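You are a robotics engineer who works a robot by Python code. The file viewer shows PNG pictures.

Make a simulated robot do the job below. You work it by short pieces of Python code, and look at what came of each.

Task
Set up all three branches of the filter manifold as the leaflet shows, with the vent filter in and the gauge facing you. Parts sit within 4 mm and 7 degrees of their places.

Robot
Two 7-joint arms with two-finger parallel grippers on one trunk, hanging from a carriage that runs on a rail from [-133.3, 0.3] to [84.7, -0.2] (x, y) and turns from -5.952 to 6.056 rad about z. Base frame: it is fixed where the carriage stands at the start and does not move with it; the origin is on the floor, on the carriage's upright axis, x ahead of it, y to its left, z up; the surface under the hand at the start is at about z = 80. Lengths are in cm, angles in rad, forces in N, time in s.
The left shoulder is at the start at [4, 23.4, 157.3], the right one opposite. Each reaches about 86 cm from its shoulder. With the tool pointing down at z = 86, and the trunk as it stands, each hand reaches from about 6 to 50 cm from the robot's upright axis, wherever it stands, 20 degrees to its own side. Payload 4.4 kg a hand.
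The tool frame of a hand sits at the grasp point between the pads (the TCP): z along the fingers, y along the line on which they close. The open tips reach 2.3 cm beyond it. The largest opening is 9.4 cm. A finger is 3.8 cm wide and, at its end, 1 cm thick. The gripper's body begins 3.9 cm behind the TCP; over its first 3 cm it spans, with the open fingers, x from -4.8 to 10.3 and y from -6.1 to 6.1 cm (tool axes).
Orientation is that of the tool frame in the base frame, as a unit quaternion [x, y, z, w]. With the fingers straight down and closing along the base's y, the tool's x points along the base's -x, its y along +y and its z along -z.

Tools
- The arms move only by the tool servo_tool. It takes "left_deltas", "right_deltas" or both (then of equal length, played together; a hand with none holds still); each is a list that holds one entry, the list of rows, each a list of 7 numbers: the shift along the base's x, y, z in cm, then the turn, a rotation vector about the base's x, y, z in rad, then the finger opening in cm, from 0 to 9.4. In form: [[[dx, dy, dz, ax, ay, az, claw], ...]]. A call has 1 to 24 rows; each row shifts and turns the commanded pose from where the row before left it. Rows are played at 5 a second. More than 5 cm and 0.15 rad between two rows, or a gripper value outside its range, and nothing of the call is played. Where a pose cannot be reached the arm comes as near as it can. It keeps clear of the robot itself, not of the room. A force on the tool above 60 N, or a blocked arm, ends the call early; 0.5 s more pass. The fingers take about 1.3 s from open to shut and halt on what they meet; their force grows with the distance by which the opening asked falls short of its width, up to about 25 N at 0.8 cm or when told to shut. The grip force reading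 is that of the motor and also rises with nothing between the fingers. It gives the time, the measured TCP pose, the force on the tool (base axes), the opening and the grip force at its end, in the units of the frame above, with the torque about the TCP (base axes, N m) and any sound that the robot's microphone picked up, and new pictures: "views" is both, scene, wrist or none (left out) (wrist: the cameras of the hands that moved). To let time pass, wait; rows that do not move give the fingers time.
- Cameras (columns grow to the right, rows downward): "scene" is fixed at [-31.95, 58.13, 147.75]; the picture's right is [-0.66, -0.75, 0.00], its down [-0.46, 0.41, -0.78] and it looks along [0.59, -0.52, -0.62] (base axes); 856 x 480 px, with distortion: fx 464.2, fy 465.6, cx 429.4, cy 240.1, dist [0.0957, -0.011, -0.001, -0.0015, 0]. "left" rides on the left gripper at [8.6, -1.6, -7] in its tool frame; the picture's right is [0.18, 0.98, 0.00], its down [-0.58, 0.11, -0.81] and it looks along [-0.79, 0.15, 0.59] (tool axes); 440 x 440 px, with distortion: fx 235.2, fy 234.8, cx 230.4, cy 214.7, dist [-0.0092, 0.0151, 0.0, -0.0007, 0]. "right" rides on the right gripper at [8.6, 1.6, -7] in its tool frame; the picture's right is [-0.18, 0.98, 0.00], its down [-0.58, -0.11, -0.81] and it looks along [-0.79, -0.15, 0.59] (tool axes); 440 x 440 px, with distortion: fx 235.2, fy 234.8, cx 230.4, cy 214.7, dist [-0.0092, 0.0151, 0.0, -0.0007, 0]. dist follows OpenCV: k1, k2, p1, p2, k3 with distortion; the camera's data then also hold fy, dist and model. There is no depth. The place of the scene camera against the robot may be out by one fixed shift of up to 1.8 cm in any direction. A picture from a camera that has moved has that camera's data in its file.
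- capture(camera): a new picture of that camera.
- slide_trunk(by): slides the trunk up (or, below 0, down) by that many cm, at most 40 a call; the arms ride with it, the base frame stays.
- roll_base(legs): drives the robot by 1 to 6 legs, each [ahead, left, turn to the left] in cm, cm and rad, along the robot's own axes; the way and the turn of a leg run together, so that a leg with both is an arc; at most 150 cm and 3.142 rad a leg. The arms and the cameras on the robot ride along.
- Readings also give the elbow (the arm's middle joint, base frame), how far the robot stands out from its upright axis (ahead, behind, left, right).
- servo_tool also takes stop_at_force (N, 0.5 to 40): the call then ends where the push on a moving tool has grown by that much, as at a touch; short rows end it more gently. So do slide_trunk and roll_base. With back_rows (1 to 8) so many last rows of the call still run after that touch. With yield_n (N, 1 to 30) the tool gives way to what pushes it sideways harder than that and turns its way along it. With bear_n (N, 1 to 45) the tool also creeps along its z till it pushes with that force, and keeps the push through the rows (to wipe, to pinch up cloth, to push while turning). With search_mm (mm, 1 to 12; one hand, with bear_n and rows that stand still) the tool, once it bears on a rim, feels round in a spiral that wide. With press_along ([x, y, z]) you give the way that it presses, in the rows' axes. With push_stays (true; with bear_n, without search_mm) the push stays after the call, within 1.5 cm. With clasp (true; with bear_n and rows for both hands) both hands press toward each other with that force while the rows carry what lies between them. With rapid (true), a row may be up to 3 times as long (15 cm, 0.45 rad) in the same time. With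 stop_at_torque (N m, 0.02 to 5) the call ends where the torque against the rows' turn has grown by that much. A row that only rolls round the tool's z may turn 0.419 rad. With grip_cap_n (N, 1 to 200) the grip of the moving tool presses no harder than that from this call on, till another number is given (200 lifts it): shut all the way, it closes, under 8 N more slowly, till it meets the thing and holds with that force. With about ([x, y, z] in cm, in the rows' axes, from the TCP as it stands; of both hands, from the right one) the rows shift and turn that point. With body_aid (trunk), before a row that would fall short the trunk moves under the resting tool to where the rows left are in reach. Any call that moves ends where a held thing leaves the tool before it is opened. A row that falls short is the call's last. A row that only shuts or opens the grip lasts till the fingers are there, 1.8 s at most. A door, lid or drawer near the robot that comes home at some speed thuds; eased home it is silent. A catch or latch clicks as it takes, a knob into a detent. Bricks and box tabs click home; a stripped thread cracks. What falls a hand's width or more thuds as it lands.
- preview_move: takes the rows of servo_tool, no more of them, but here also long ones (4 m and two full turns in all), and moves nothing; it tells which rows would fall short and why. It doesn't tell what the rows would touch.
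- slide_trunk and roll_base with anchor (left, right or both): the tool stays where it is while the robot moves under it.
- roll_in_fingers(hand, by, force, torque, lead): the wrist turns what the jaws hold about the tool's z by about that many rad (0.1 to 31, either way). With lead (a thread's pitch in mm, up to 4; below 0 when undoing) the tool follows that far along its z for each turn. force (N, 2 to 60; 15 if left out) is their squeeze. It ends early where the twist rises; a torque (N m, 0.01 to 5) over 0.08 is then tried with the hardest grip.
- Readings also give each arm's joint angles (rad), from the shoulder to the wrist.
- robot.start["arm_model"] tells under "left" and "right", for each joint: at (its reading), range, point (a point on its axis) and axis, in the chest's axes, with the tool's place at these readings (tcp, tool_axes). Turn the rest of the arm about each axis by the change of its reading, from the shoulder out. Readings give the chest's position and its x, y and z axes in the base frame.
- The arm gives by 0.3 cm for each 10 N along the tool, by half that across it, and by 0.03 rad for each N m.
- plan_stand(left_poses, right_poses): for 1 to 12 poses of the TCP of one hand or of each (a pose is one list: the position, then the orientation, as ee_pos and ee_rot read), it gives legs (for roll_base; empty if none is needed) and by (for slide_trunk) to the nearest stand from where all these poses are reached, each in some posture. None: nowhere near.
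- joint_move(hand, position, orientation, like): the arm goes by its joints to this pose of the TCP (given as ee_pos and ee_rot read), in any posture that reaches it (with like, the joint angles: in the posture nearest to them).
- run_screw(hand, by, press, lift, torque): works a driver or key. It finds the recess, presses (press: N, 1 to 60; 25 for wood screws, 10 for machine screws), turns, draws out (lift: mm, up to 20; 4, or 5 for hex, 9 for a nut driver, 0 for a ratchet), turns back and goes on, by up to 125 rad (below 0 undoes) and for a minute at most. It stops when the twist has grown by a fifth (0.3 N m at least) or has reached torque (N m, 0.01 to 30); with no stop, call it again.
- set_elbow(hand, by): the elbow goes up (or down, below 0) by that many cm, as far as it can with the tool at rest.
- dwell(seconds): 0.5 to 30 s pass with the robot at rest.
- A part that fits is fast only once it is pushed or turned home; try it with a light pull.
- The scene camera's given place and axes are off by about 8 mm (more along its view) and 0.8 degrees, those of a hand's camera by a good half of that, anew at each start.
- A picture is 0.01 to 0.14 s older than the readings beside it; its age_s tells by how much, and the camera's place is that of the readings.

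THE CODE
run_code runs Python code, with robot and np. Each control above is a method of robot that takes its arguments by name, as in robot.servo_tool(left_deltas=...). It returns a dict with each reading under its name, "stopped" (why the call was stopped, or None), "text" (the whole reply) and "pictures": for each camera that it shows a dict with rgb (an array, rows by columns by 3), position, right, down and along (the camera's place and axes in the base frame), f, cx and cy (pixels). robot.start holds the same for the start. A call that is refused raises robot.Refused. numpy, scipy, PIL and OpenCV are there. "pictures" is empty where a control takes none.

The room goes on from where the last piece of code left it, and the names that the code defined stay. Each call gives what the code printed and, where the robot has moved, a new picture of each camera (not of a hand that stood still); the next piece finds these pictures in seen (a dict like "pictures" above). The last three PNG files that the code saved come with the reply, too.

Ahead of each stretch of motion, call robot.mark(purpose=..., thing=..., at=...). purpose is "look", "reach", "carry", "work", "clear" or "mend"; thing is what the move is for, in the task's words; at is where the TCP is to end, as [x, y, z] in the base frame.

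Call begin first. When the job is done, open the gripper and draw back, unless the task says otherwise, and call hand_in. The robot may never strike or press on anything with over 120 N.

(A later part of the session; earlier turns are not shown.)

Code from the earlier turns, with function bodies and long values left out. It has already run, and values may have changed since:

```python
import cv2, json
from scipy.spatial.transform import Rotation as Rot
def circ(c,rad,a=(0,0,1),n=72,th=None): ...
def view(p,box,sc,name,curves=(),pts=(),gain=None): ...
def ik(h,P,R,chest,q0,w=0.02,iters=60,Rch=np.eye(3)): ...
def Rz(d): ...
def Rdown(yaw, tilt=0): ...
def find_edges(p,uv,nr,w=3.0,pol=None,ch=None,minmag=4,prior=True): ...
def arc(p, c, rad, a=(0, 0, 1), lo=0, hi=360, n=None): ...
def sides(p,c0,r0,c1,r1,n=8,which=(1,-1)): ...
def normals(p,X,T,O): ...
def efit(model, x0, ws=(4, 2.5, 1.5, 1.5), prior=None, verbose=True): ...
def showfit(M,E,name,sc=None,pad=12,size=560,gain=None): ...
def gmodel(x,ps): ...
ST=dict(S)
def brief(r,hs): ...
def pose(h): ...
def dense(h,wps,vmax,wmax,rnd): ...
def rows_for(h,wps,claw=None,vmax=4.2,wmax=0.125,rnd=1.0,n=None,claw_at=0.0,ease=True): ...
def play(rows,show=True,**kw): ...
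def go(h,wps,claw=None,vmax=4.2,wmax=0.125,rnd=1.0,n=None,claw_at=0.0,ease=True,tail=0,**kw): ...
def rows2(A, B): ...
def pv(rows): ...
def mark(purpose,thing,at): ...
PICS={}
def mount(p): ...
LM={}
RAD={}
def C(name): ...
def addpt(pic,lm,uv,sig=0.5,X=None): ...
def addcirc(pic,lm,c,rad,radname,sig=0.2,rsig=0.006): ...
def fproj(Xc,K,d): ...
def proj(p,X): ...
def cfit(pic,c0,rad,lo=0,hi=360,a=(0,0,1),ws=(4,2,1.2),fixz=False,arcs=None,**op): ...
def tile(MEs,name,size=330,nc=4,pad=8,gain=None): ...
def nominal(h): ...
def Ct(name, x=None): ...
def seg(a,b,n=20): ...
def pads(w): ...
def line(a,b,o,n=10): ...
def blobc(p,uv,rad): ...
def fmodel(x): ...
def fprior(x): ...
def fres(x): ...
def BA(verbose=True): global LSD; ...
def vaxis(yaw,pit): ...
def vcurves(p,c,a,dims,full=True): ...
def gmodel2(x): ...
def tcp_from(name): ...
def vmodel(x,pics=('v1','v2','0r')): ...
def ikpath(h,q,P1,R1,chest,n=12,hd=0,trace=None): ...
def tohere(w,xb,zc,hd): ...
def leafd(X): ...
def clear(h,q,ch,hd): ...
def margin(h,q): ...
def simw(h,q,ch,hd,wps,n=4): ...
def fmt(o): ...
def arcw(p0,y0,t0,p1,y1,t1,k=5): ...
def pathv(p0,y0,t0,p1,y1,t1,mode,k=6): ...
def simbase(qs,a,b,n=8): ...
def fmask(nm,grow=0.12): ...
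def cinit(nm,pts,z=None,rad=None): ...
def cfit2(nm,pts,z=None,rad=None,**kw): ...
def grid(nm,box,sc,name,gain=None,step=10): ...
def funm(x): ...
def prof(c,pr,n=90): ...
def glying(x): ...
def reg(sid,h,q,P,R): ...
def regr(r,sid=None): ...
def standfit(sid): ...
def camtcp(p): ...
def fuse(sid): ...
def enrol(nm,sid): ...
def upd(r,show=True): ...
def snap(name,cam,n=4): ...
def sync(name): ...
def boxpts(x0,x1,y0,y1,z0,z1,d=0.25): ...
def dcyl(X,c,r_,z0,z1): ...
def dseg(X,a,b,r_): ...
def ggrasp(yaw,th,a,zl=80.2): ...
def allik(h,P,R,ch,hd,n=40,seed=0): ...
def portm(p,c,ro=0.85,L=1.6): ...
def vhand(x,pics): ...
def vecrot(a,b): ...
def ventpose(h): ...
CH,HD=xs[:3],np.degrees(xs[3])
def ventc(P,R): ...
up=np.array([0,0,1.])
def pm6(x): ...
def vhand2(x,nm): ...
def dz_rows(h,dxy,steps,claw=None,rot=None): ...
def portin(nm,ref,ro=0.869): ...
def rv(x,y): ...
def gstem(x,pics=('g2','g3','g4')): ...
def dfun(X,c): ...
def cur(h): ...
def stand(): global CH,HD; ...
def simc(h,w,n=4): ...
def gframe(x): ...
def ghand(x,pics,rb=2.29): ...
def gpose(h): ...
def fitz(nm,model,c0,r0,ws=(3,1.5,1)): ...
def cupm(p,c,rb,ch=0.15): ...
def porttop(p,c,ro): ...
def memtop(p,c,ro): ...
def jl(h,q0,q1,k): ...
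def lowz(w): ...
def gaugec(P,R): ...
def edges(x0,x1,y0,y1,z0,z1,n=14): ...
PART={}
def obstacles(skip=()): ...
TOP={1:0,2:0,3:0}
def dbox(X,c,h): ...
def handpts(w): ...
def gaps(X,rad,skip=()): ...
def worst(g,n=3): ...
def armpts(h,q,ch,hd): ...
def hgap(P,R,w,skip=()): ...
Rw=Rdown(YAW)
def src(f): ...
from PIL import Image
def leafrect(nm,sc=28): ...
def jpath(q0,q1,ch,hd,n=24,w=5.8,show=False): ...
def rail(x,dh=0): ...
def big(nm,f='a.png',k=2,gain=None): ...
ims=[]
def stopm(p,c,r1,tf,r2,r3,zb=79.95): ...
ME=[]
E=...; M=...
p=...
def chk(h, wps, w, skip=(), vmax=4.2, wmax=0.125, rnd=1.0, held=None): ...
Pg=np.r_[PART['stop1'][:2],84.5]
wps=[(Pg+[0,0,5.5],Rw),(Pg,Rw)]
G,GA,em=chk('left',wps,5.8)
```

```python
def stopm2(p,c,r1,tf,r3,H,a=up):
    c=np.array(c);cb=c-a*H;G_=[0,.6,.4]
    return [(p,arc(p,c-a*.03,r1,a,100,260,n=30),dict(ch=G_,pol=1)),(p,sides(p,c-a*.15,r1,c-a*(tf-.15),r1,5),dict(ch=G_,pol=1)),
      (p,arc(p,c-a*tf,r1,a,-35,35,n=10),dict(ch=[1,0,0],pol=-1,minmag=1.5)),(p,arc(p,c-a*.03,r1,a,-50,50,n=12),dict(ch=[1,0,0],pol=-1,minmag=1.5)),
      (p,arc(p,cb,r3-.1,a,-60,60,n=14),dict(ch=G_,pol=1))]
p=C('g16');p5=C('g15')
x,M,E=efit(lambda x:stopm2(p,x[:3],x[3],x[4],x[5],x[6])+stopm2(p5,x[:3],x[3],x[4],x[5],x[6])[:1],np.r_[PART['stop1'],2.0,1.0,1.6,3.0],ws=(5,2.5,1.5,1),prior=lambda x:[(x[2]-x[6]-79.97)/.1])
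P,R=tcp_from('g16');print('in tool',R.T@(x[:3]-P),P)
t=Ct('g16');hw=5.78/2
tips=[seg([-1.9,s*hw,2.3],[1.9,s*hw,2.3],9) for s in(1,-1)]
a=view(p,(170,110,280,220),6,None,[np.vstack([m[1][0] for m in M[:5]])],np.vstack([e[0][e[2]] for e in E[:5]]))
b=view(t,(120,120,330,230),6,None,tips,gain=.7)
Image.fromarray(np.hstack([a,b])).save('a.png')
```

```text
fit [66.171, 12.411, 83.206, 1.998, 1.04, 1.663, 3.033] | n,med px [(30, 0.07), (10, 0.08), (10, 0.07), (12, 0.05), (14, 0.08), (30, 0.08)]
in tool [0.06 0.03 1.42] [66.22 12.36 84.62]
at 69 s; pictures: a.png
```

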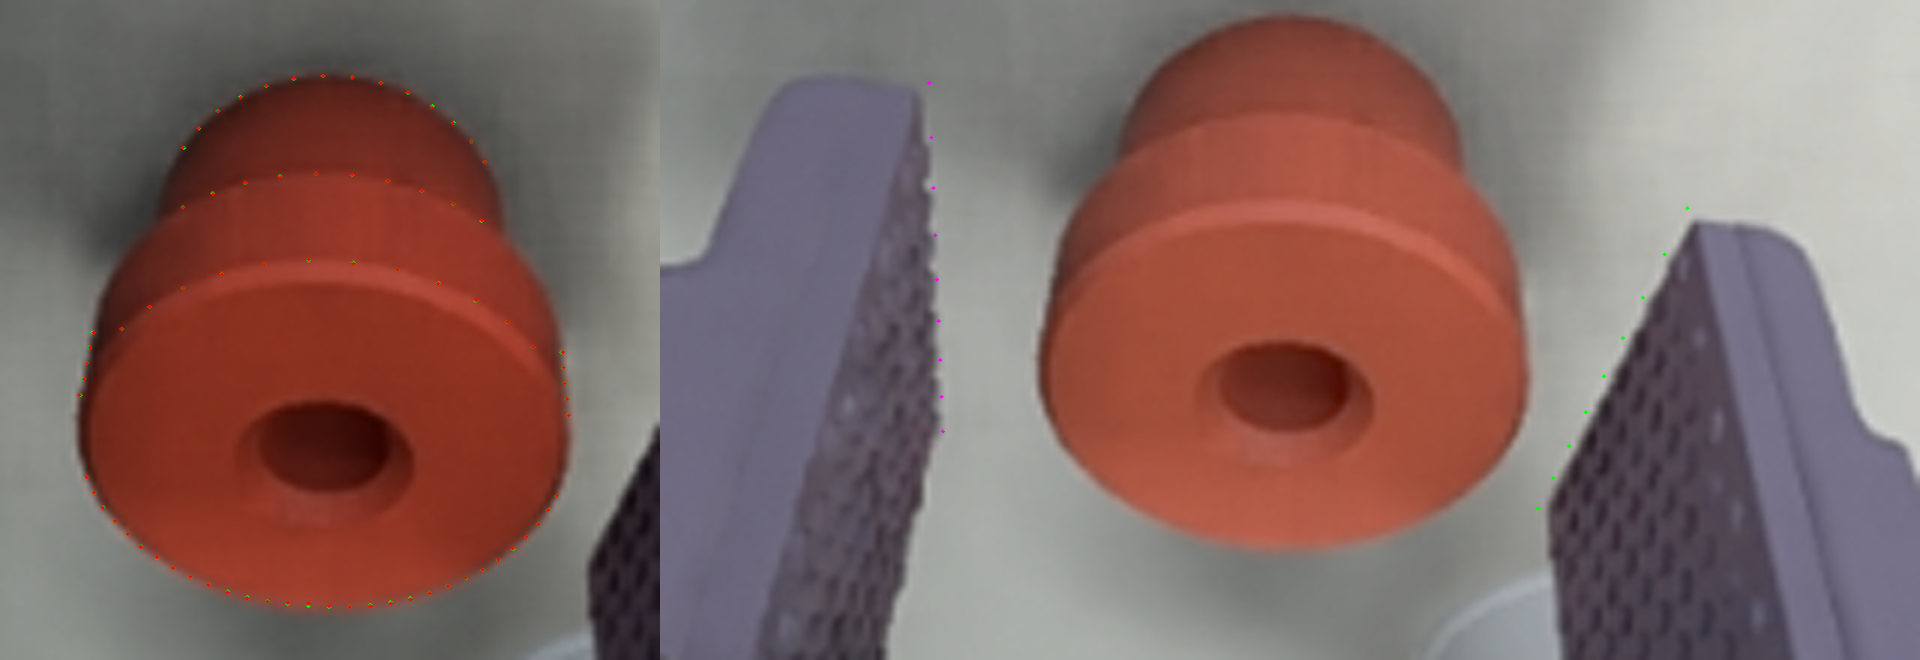

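```python
def heldpts(r,z0,z1): return np.vstack([circ([0,0,z],r,n=16) for z in np.linspace(z0,z1,4)])
def grip(w,h='left',d=(0,0,0),lo=.45,hi=.15,**kw):
    r=play({h:[[float(d[0]),float(d[1]),float(d[2]),0,0,0,0.0]]},**kw);ok=w-lo<r[h+'_width']<w+hi;print('grip ok',ok);return ok
cur('left');P0,_=pose('left');cu=LM['cup1'];Ph=np.r_[cu[:2],95.75]
wps=[(P0+[0,0,6],Rw),([45,5,95],Rw),(Ph+[1.0,2.5,3.0],Rw),(Ph+[0,0,1.5],Rw),(Ph,Rw)]
G,GA,em=chk('left',wps,4.0,skip=('stop1',),held=heldpts(1.65,2.3,4.65))
okp=pv({'left':rows_for('left',wps)})
if okp and min(G.values())>.3:
    mark('reach','stopper for branch 1',P0)
    if grip(4.0):
        snap('g17','left');PART.pop('stop1')
        mark('carry','stopper for branch 1',Ph);cur('left');r=go('left',wps)
        snap('g18','left');big('g18');print(cur('left'))
```

```text
hand: cup1 0.6 vent 2.2 venttop 2.5 fun1 2.7 | arm: fun1 9.4 baseB 14.1 | q [-0.49  0.1  -0.72  1.85 -0.24 -1.42  1.34] marg 0.48 err 0.00 rows 14
preview: every row is in reach
t 69.6 stopped=None
 left pos [66.29, 12.35, 84.59] F [-0.6, -0.4, 1.3] T [-0.01, 0.01, -0.01] w 3.9 gf 25.1 q [-0.27, 0.72, -0.34, 1.16, 0.82, -0.78, 0.56] el [52.0, 28.0, 126.0]
 left_mean force: [0.03, -0.08, 0.05]
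 right_mean force: [-0.04, 0.05, -0.09]
 left joints allow a turn about the tool's z of: [6.283, -4.363] chest [13.12, 0.12, 154.11]
grip ok True
t 73.3 stopped=None
 left pos [22.93, -7.58, 95.61] F [0.8, 0.2, -1.5] T [0.02, -0.01, 0.0] w 3.9 gf 24.9 q [-0.49, 0.1, -0.7, 1.85, -0.25, -1.41, 1.34] el [27.0, 24.0, 120.0]
 left joints allow a turn about the tool's z of: [6.109, -0.873] chest [13.13, -0.08, 154.12]
(array([22.9 , -7.53, 95.56]), array([[-0.94,  0.34,  0.  ],
       [ 0.34,  0.94, -0.  ],
       [-0.  , -0.  , -1.  ]]))
at 73 s; pictures: scene, left, a.png
```

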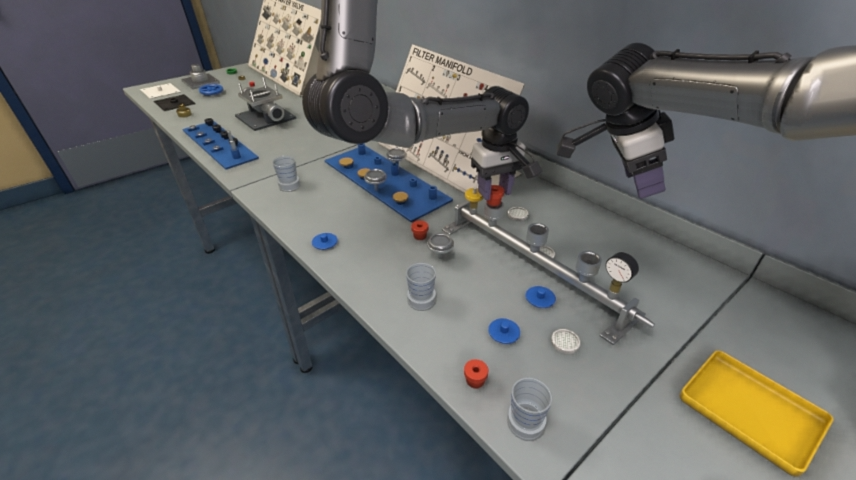

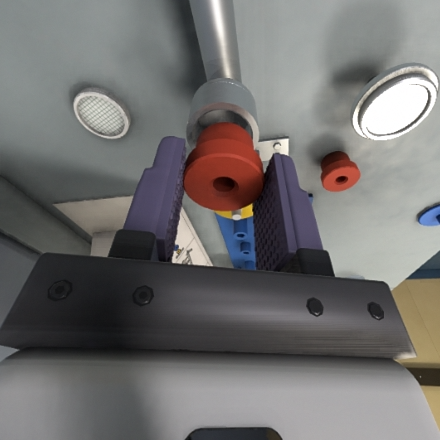

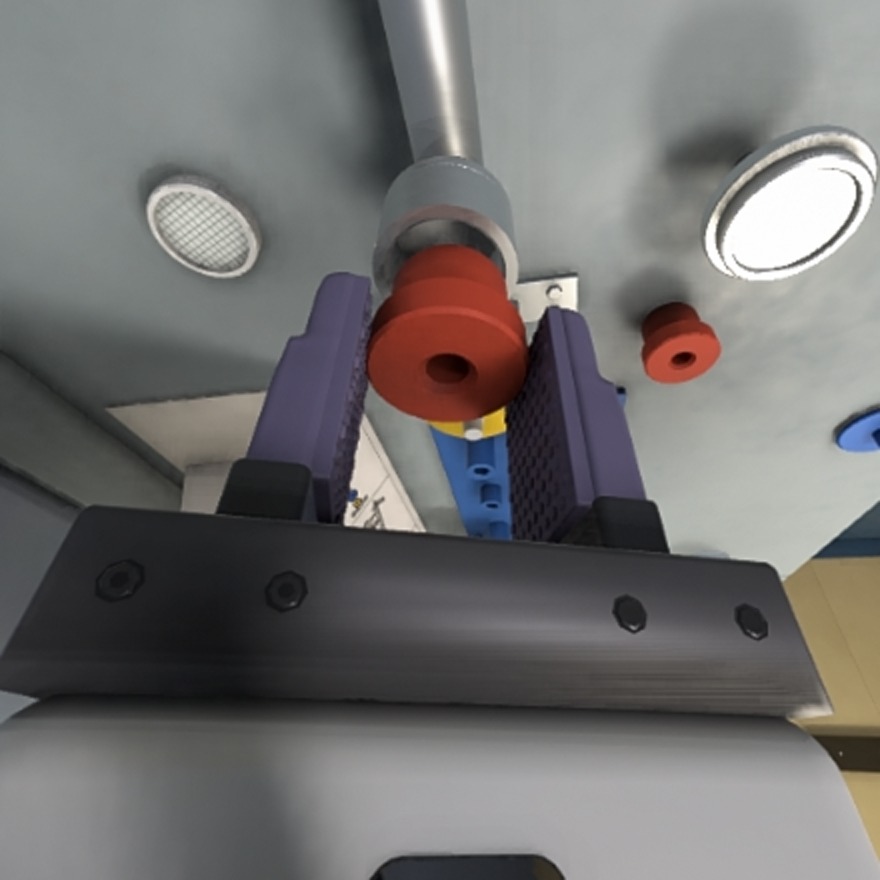

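```python
p=C('g18');P,R=tcp_from('g18');print(P)
def held(nm,model,c0,tilt=True,ws=(2,1.5,1)):
    # fit a held part (top centre c0 in tool frame, axis up = -z of the tool)
    t=Ct(nm)
    def ax(x): a=np.array([x[3],x[4],-1.]);return a/np.linalg.norm(a)
    x,M,E=efit(lambda x:model(t,x[:3],ax(x)),np.r_[c0,0,0],ws=ws,prior=lambda x:[x[3]/(.03 if tilt else .001),x[4]/(.015 if tilt else .001),x[1]/.1,(x[2]-c0[2])/.15]);return x[:3],ax(x),M,E
sm=lambda t,c,a:[m for i,m in enumerate(stopm2(t,c,2.0,1.04,1.663,3.033,a)) if i!=1]
cS,aS,M1,E1=held('g18',sm,[.06,0,1.42])
a=view(p,(175,65,275,165),8,None,[circ(LM['cup1'],2.1,n=48),circ(LM['cup1'],1.78,n=48),circ(LM['cup1']-up*.15,1.63,n=48),circ(LM['cup1']-up*3,2.1,n=48)],gain=.8)
b=view(p,(175,65,275,165),8,None,gain=.8)
Image.fromarray(np.hstack([a,b])).save('a.png');tile([(M1,E1)],'b.png',size=500)
```

```text
[22.9  -7.52 95.55]
fit [0.089, 0.009, 1.398, -0.001, -0.002] | n,med px [(21, 0.12), (10, 0.18), (12, 0.1), (8, 0.19)]
at 73 s; pictures: a.png, b.png
```

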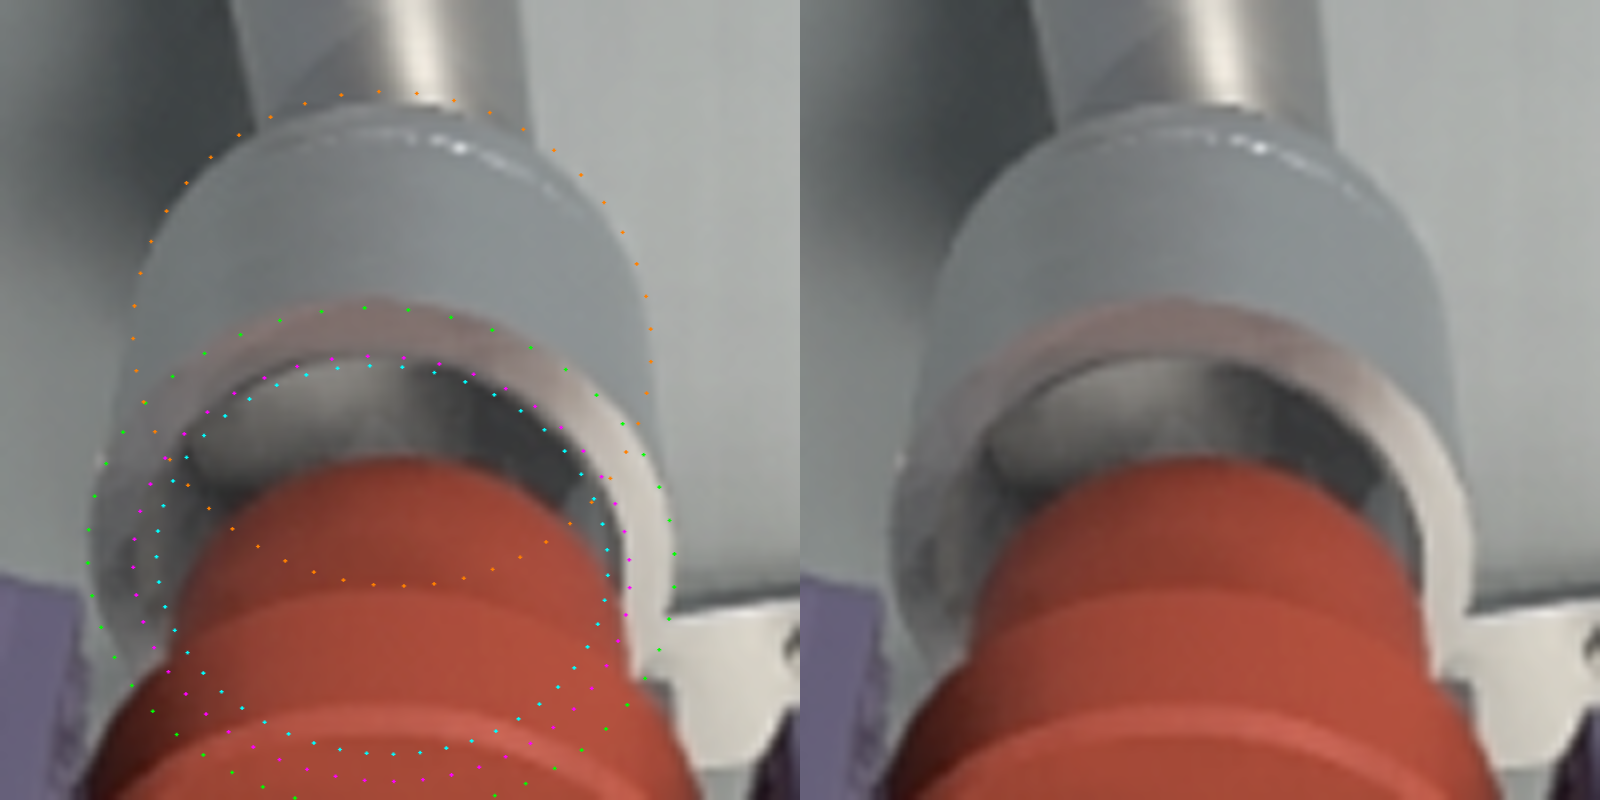

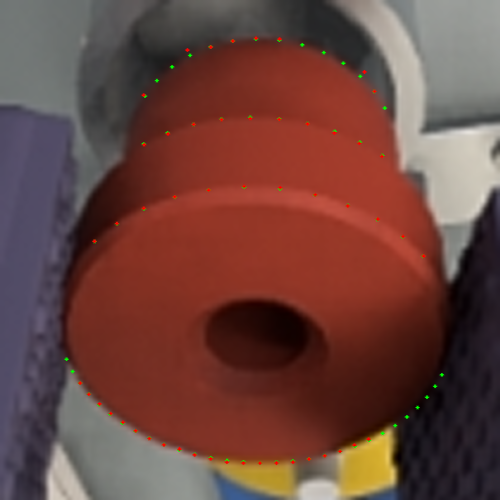

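```python
def cuptop(p,c,ro,ri): return [(p,arc(p,c,ro,up,-95,95,n=36),dict(minmag=3)),(p,arc(p,c,ri,up,-85,85,n=30),dict(minmag=3)),(p,sides(p,c-up*.3,ro,c-up*2.3,ro,6),dict(minmag=3))]
x,M,E=efit(lambda x:cuptop(p,np.r_[x[:2],90.5],x[2],x[3]),[22.69,-7.61,2.12,1.76],ws=(2,1.5,1))
tile([(M,E)],'a.png',size=600)
tip=P+R@(cS-aS*3.2);print('tip',tip,'cup',x[:2],'d',x[:2]-tip[:2]);print(np.degrees(R@aS)[:2])
dS=x[:2]-tip[:2]
```

```text
fit [22.632, -7.605, 2.085, 1.733] | n,med px [(33, 0.1), (30, 0.26), (11, 0.22)]
tip [22.83 -7.48 90.95] cup [22.63 -7.6 ] d [-0.2  -0.12]
[-0.16 -0.02]
at 73 s; pictures: a.png
```

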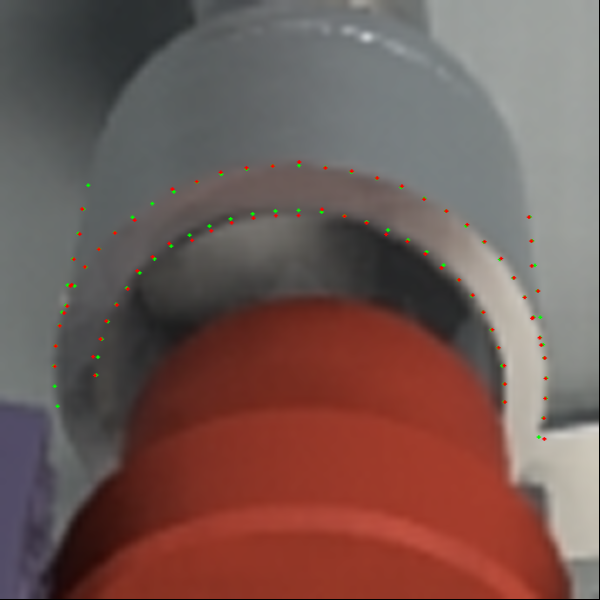

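```python
mark('carry','stopper for branch 1',[22.7,-7.62,92.95])
r=play(dz_rows('left',(-0.18,-0.12),[.1,.25,.35,.45,.45,.45,.35,.25,.15]),stop_at_force=7)
print(cur('left')[0]);snap('g19','left');big('g19')
```

```text
t 75.2 stopped=None
 left pos [22.73, -7.6, 92.89] F [-0.5, 1.7, 7.5] T [0.1, -0.01, 0.0] w 3.9 gf 24.8 q [-0.47, 0.08, -0.7, 1.75, -0.25, -1.33, 1.35] el [27.0, 23.0, 120.0]
 left joints allow a turn about the tool's z of: [5.934, -0.873]
 heard: snap chest [13.15, -0.06, 154.13]
[22.71 -7.65 92.9 ]
at 75 s; pictures: scene, left, a.png
```

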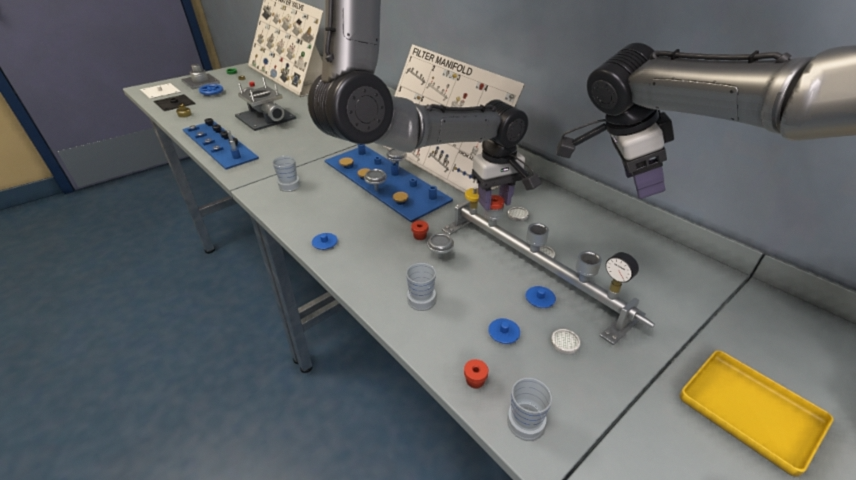

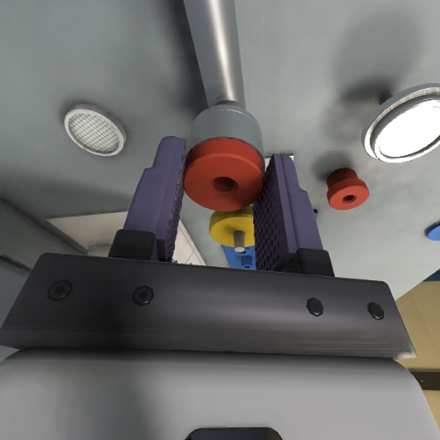

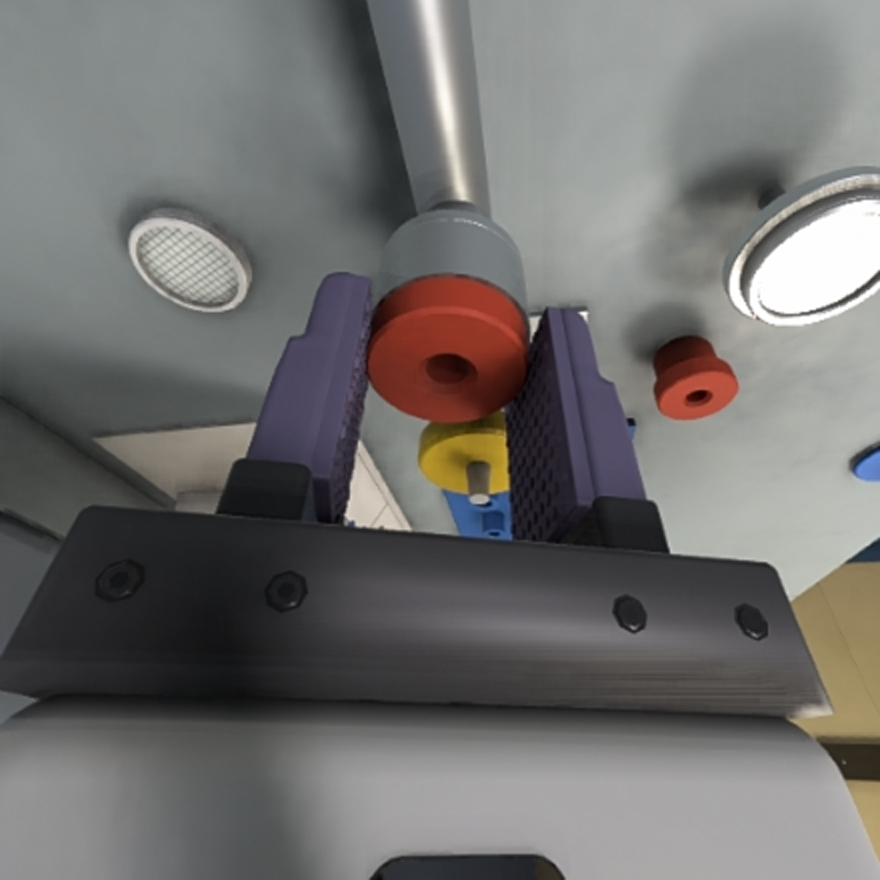

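```python
mark('work','stopper for branch 1',[22.7,-7.62,93.0])
r=play(dz_rows('left',(0,0),[-.06,-.06,-.05,-.05,0,0]),stop_at_force=11)
print(cur('left')[0])
```

```text
t 76.6 stopped=None
 left pos [22.7, -7.71, 92.87] F [0.6, 1.3, -3.8] T [0.01, 0.0, 0.0] w 3.9 gf 24.4 q [-0.47, 0.09, -0.71, 1.75, -0.24, -1.34, 1.36] el [28.0, 23.0, 120.0]
 left_mean force: [0.81, 0.66, -2.98]
 right_mean force: [-0.21, 0.0, -0.03]
 left joints allow a turn about the tool's z of: [5.934, -0.873] chest [13.22, 0.12, 154.05]
[22.69 -7.71 92.91]
at 77 s; pictures: scene
```

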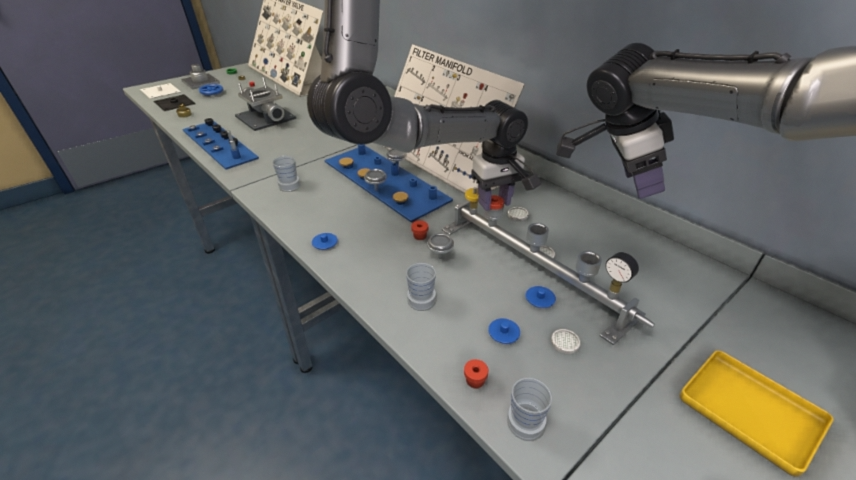

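```python
def crops(items,f,size=430,nc=4,half=4.2,gain=None):
    ims=[]
    for it in items:
        nm,X=it[:2];cv=it[2] if len(it)>2 else ();p=C(nm);uv=proj(p,X);d=(np.array(X)-p['position']);hs=max(8,half*p['f']/(d@p['along']))
        im=view(p,(uv[0]-hs,uv[1]-hs,uv[0]+hs,uv[1]+hs),size/(2*hs),None,cv,gain=gain)[:size,:size];o=np.zeros((size,size,3),np.uint8);o[:im.shape[0],:im.shape[1]]=im;cv2.putText(o,nm,(4,16),0,.55,(255,255,0),1,cv2.LINE_AA);ims.append(o)
    nc=min(nc,len(ims))
    while len(ims)%nc: ims.append(np.zeros_like(ims[0]))
    Image.fromarray(np.vstack([np.hstack(ims[i:i+nc]) for i in range(0,len(ims),nc)])).save(f)
def where(X,maxd=40,rowmax=255):
    o=[]
    for nm in PICS:
        if PICS[nm]['cam']=='scene': continue
        p=C(nm);d=np.array(X)-p['position'];uv=proj(p,X)
        if d@p['along']/np.linalg.norm(d)>.55 and 5<uv[0]<435 and 5<uv[1]<rowmax+60 and np.linalg.norm(d)<maxd and not ('mask' in p and p['mask'][int(uv[1]),int(uv[0])]): o.append((nm,round(float(np.linalg.norm(d))),round(float(np.degrees(np.arcsin(-d[2]/np.linalg.norm(d)))))))
    return o
it=[]
for k in('baseA','baseB','base3'):
    w=where(PART[k]-up*1.5);print(k,w);it+=[(n[0],PART[k]-up*2) for n in w]+[('s13',PART[k]-up*2)]
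crops(it[:16],'a.png',size=400)
```

```text
baseA [('0r', 38, 65), ('v1', 22, 51)]
baseB [('0r', 39, 64), ('g15', 32, 56)]
base3 [('r1', 29, 52), ('g18', 25, 50), ('g19', 23, 45)]
at 77 s; pictures: a.png
```

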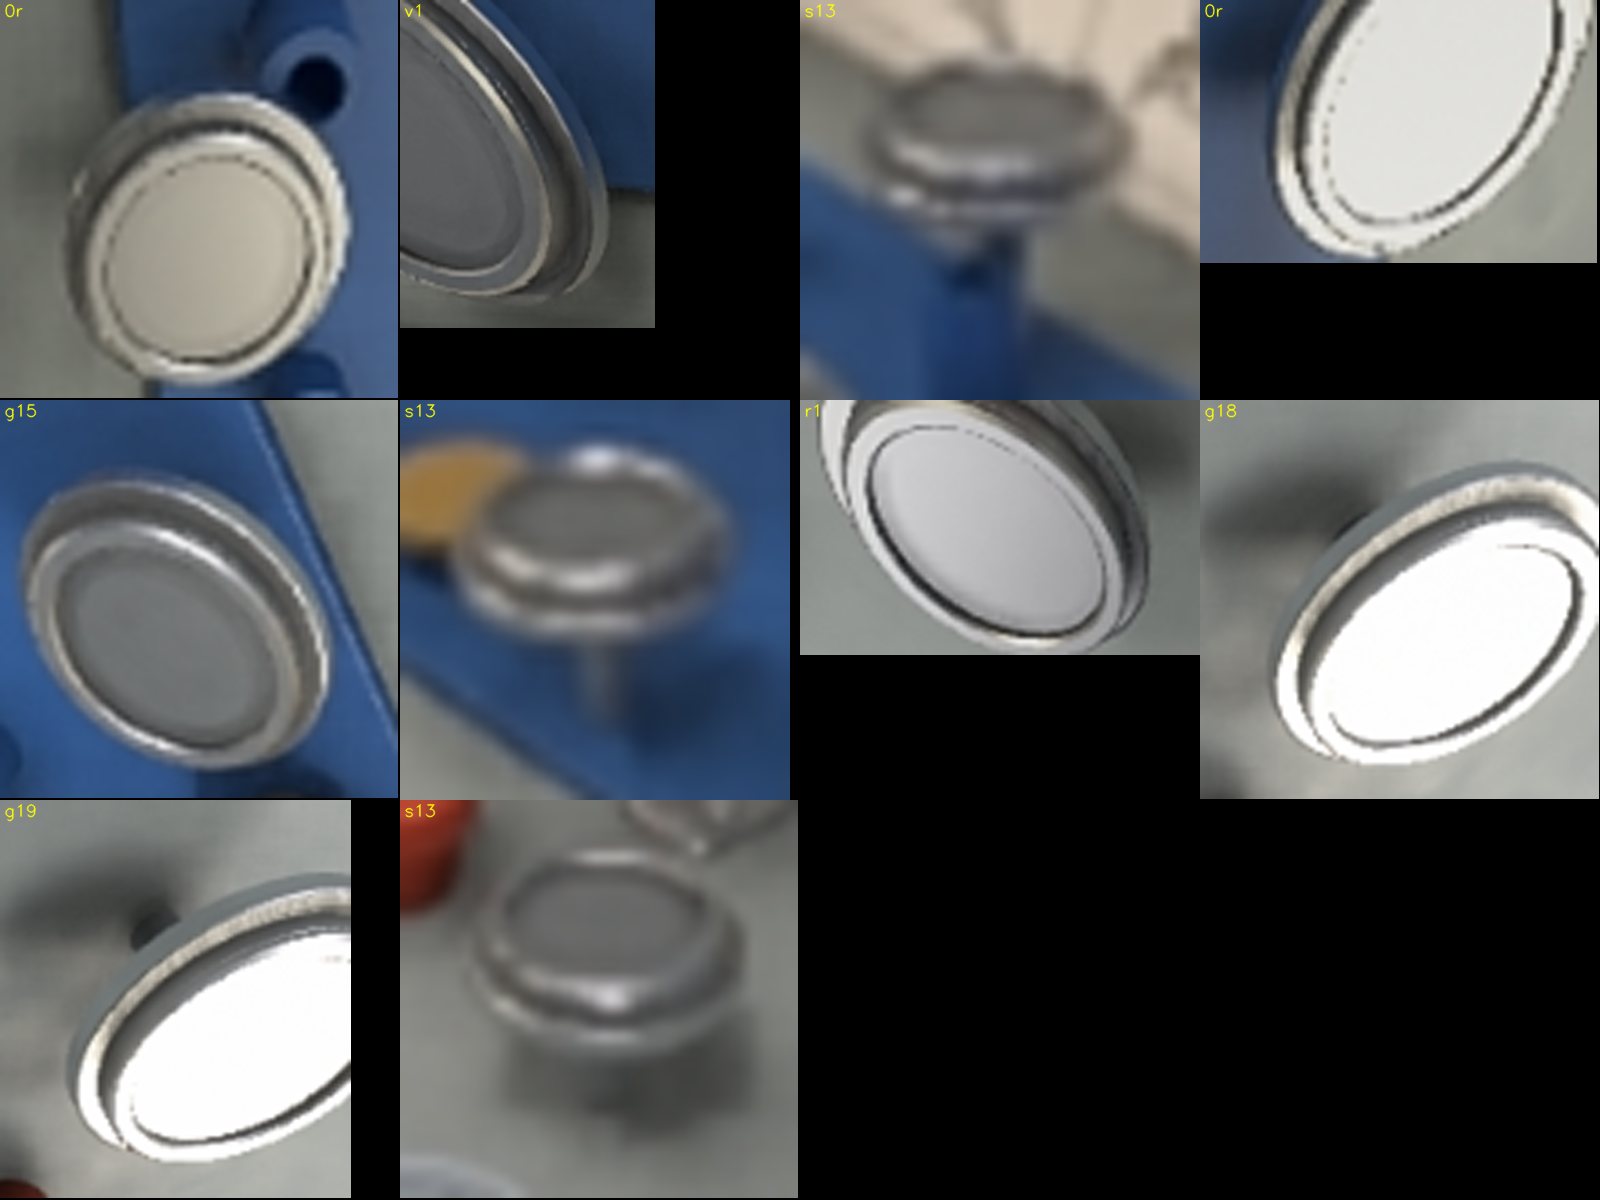

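```python
TOP[1]=91.6
for yaw in(-40,-30,-20,-10,0):
    print(yaw,worst(hgap(np.r_[PART['baseA'][:2],87.0],Rdown(yaw),8.6,skip=('baseA',)),4))
cur('left');P0,_=pose('left');Ph=np.r_[PART['baseA'][:2],89.7]
wps=[(P0+[0,0,4.5],Rw),(P0+[6,0,6.0],Rw),(Ph+[-6,0.5,5],Rw),(Ph+[0,0,2],Rw),(Ph,Rw)]
G,GA,em=chk('left',wps,8.6,skip=('branch1',));print(pv({'left':rows_for('left',wps)}))
```

```text
-40 post1 2.2 leaflet 2.5 post2 2.8 fritB 3.4
-30 leaflet 2.2 post2 2.3 post1 2.6 fritB 3.3
-20 post2 1.9 leaflet 2.2 post1 3.1 fritB 3.5
-10 post2 1.6 leaflet 2.2 fritB 3.5 post1 3.6
0 post2 1.3 leaflet 2.4 fritB 3.4 baseB 4.0
hand: cup1 2.1 vent 2.1 baseA 2.2 venttop 3.4 | arm: venttop 12.1 leaflet 12.1 | q [ 0.03  0.41 -0.3   1.29  0.43 -1.23  0.78] marg 0.49 err 0.00 rows 12
preview: every row is in reach
True
at 77 s; pictures: scene
```

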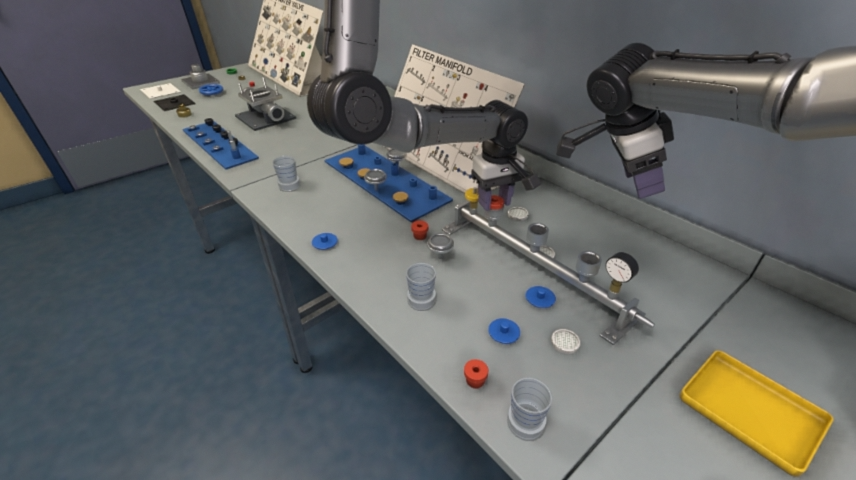

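```python
def release(w,thing,at,h='left'):
    mark('clear',thing,at);return play({h:[[0,0,0,0,0,0,float(w)]]},show=False)
release(5.0,'stopper for branch 1',P0)
mark('reach','steel base for branch 1',Ph);r=go('left',wps,claw=8.6)
snap('g20','left');big('g20');print(cur('left'))
```

```text
t 80.9 stopped=None
 left pos [62.21, -11.66, 89.82] F [-0.1, -0.3, 0.1] T [0.01, 0.01, 0.0] w 8.56 gf 0.1 q [0.02, 0.4, -0.28, 1.31, 0.41, -1.24, 0.77] el [48.0, 15.0, 120.0]
 left joints allow a turn about the tool's z of: [4.363, -2.967] chest [13.2, 0.1, 154.02]
(array([ 62.2 , -11.71,  89.87]), array([[-0.94,  0.34, -0.  ],
       [ 0.34,  0.94, -0.  ],
       [-0.  , -0.  , -1.  ]]))
at 81 s; pictures: scene, left, a.png
```

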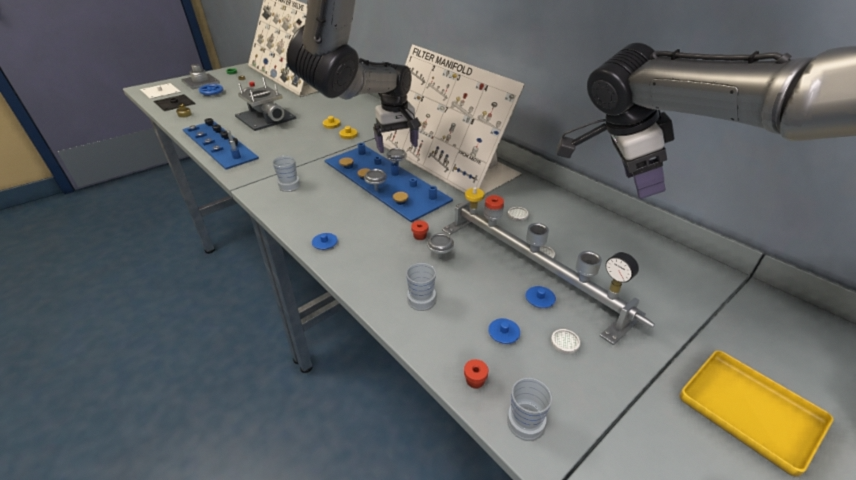

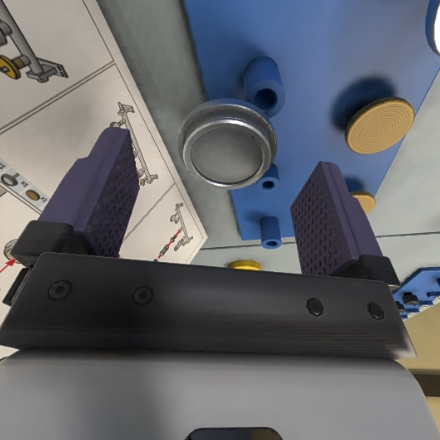

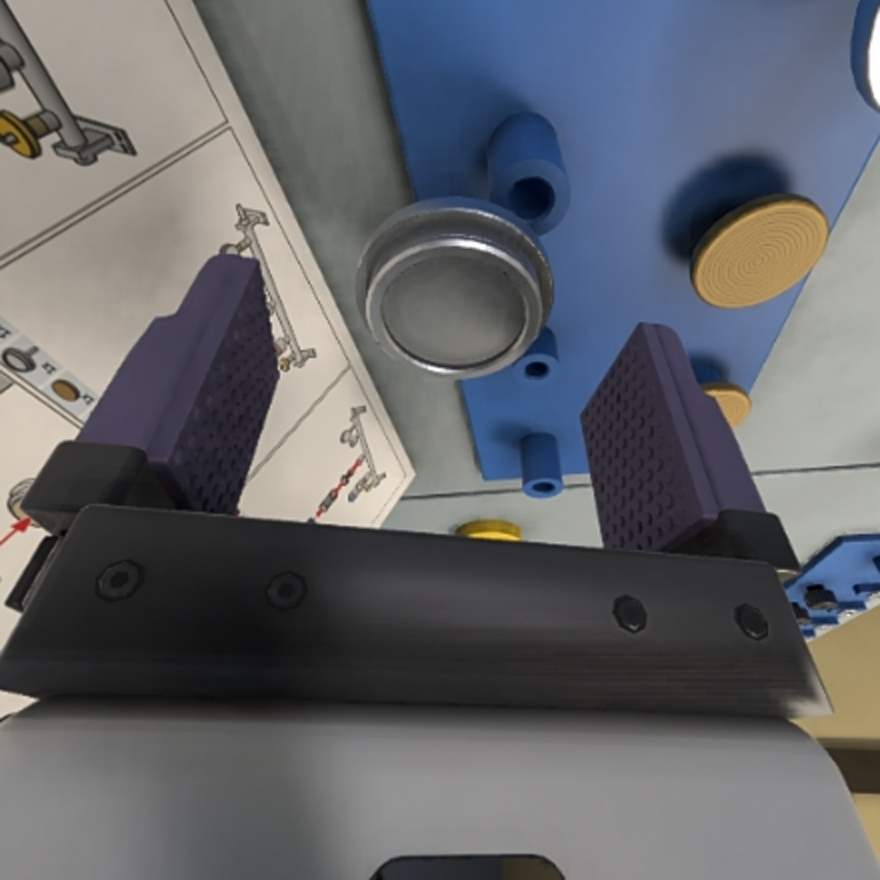

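```python
grid('g20',(170,90,290,200),9,'a.png',gain=.75)
crops([('v1',PART['baseA']-up*.7),('g15',PART['baseA']-up*.7),('0r',PART['baseA']-up*.7)],'b.png',size=560,half=3.6,gain=.8)
```

```text
at 81 s; pictures: a.png, b.png
```

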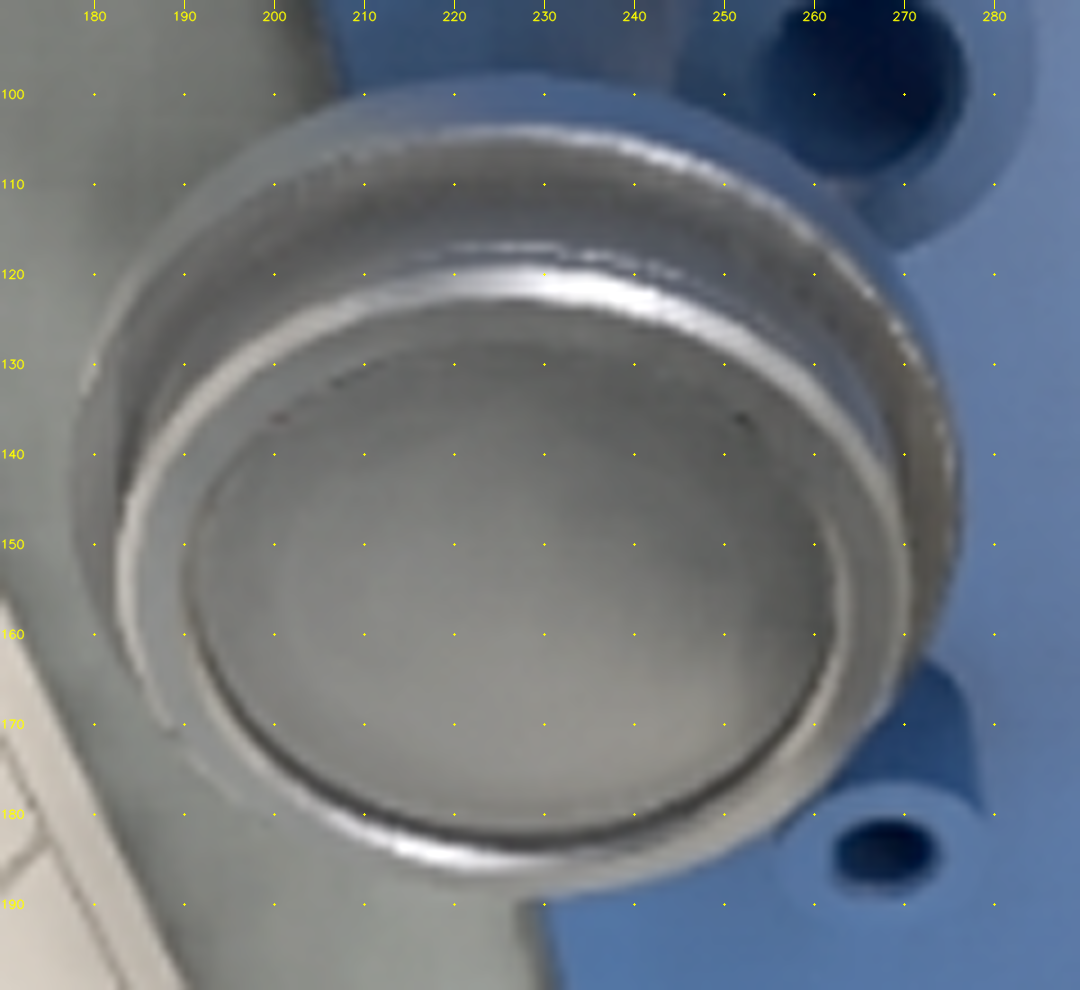

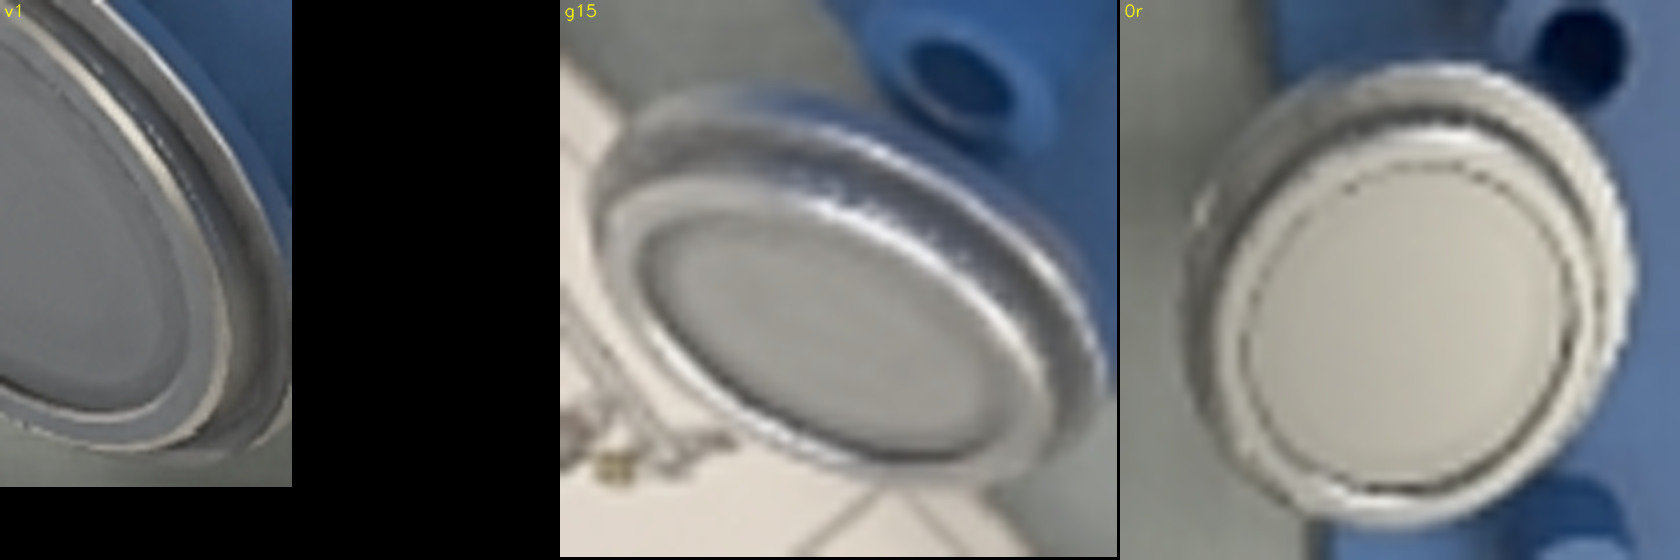

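```python
p=C('g20')
c_,r_=cinit('g20',[(227,119),(200,126.5),(182.5,153),(186,168),(270.5,155),(255,127.5),(240,187.5),(260,177)],85.45);print(c_,r_)
c2,r2=cinit('g20',[(227,97.5),(200,105),(183,122),(177,143),(255,105),(270,121),(276.5,145)],84.5);print(c2,r2)
BS=dict(rb=2.42,ri=1.96,rf=2.88,h1=.8,h2=1.25)
def basem(p,c,a=up,rb=None,ri=None,rf=None,h1=None,h2=None,parts=(0,1,2,3,4)):
    rb=rb or BS['rb'];ri=ri or BS['ri'];rf=rf or BS['rf'];h1=h1 or BS['h1'];h2=h2 or BS['h2'];c=np.array(c)
    m=[(p,arc(p,c-a*.13,rb,a,-85,85,n=28),dict(pol=-1)),(p,arc(p,c-a*.12,ri,a,115,245,n=24),dict(pol=1)),(p,arc(p,c-a*.03,rb-.1,a,140,220,n=12),dict(minmag=6)),
       (p,arc(p,c-a*h2,rf,a,-80,80,n=28),dict(minmag=4)),(p,arc(p,c-a*h1,rf,a,-60,60,n=20),dict(pol=-1))]
    return [m[i] for i in parts]
x,M,E=efit(lambda x:basem(p,np.r_[x[:2],85.58],up,*x[2:]),[c_[0],c_[1],r_,1.96,r2,.8,1.15],ws=(2,1.5,1,1))
ME=[(M,E)];x0=x
names=['g20','v1','g15','0r']
x,M,E=efit(lambda x:sum([basem(C(n),x[:3],up,*x[3:]) for n in names],[]),np.r_[x0[:2],85.58,x0[2:]],ws=(2,1.5,1,1))
tile(ME+[(M[5*i:5*i+5],E[5*i:5*i+5]) for i in range(4)],'a.png',size=540,nc=3)
```

```text
[ 63.   -11.75  85.45] 2.5900536844236832
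[ 62.83 -11.7   84.5 ] 2.9975052543961462
fit [63.011, -11.738, 2.596, 2.115, 2.994, 0.94, 0.924] | n,med px [(28, 0.09), (24, 0.07), (8, 0.06), (28, 0.28), (12, 0.15)]
fit [62.759, -11.689, 85.884, 2.521, 2.066, 2.916, 0.904, 0.883] | n,med px [(28, 0.09), (24, 0.13), (8, 0.06), (28, 0.33), (12, 0.2), (16, 0.26), (3, 0.57), (0, 0), (9, 0.79), (5, 0.95), (28, 0.22), (24, 0.08), (12, 0.54), (26, 0.11), (17, 0.14), (27, 0.28), (24, 0.5), (12, 0.08), (25, 0.13), (16, 0.17)]
at 81 s; pictures: a.png
```

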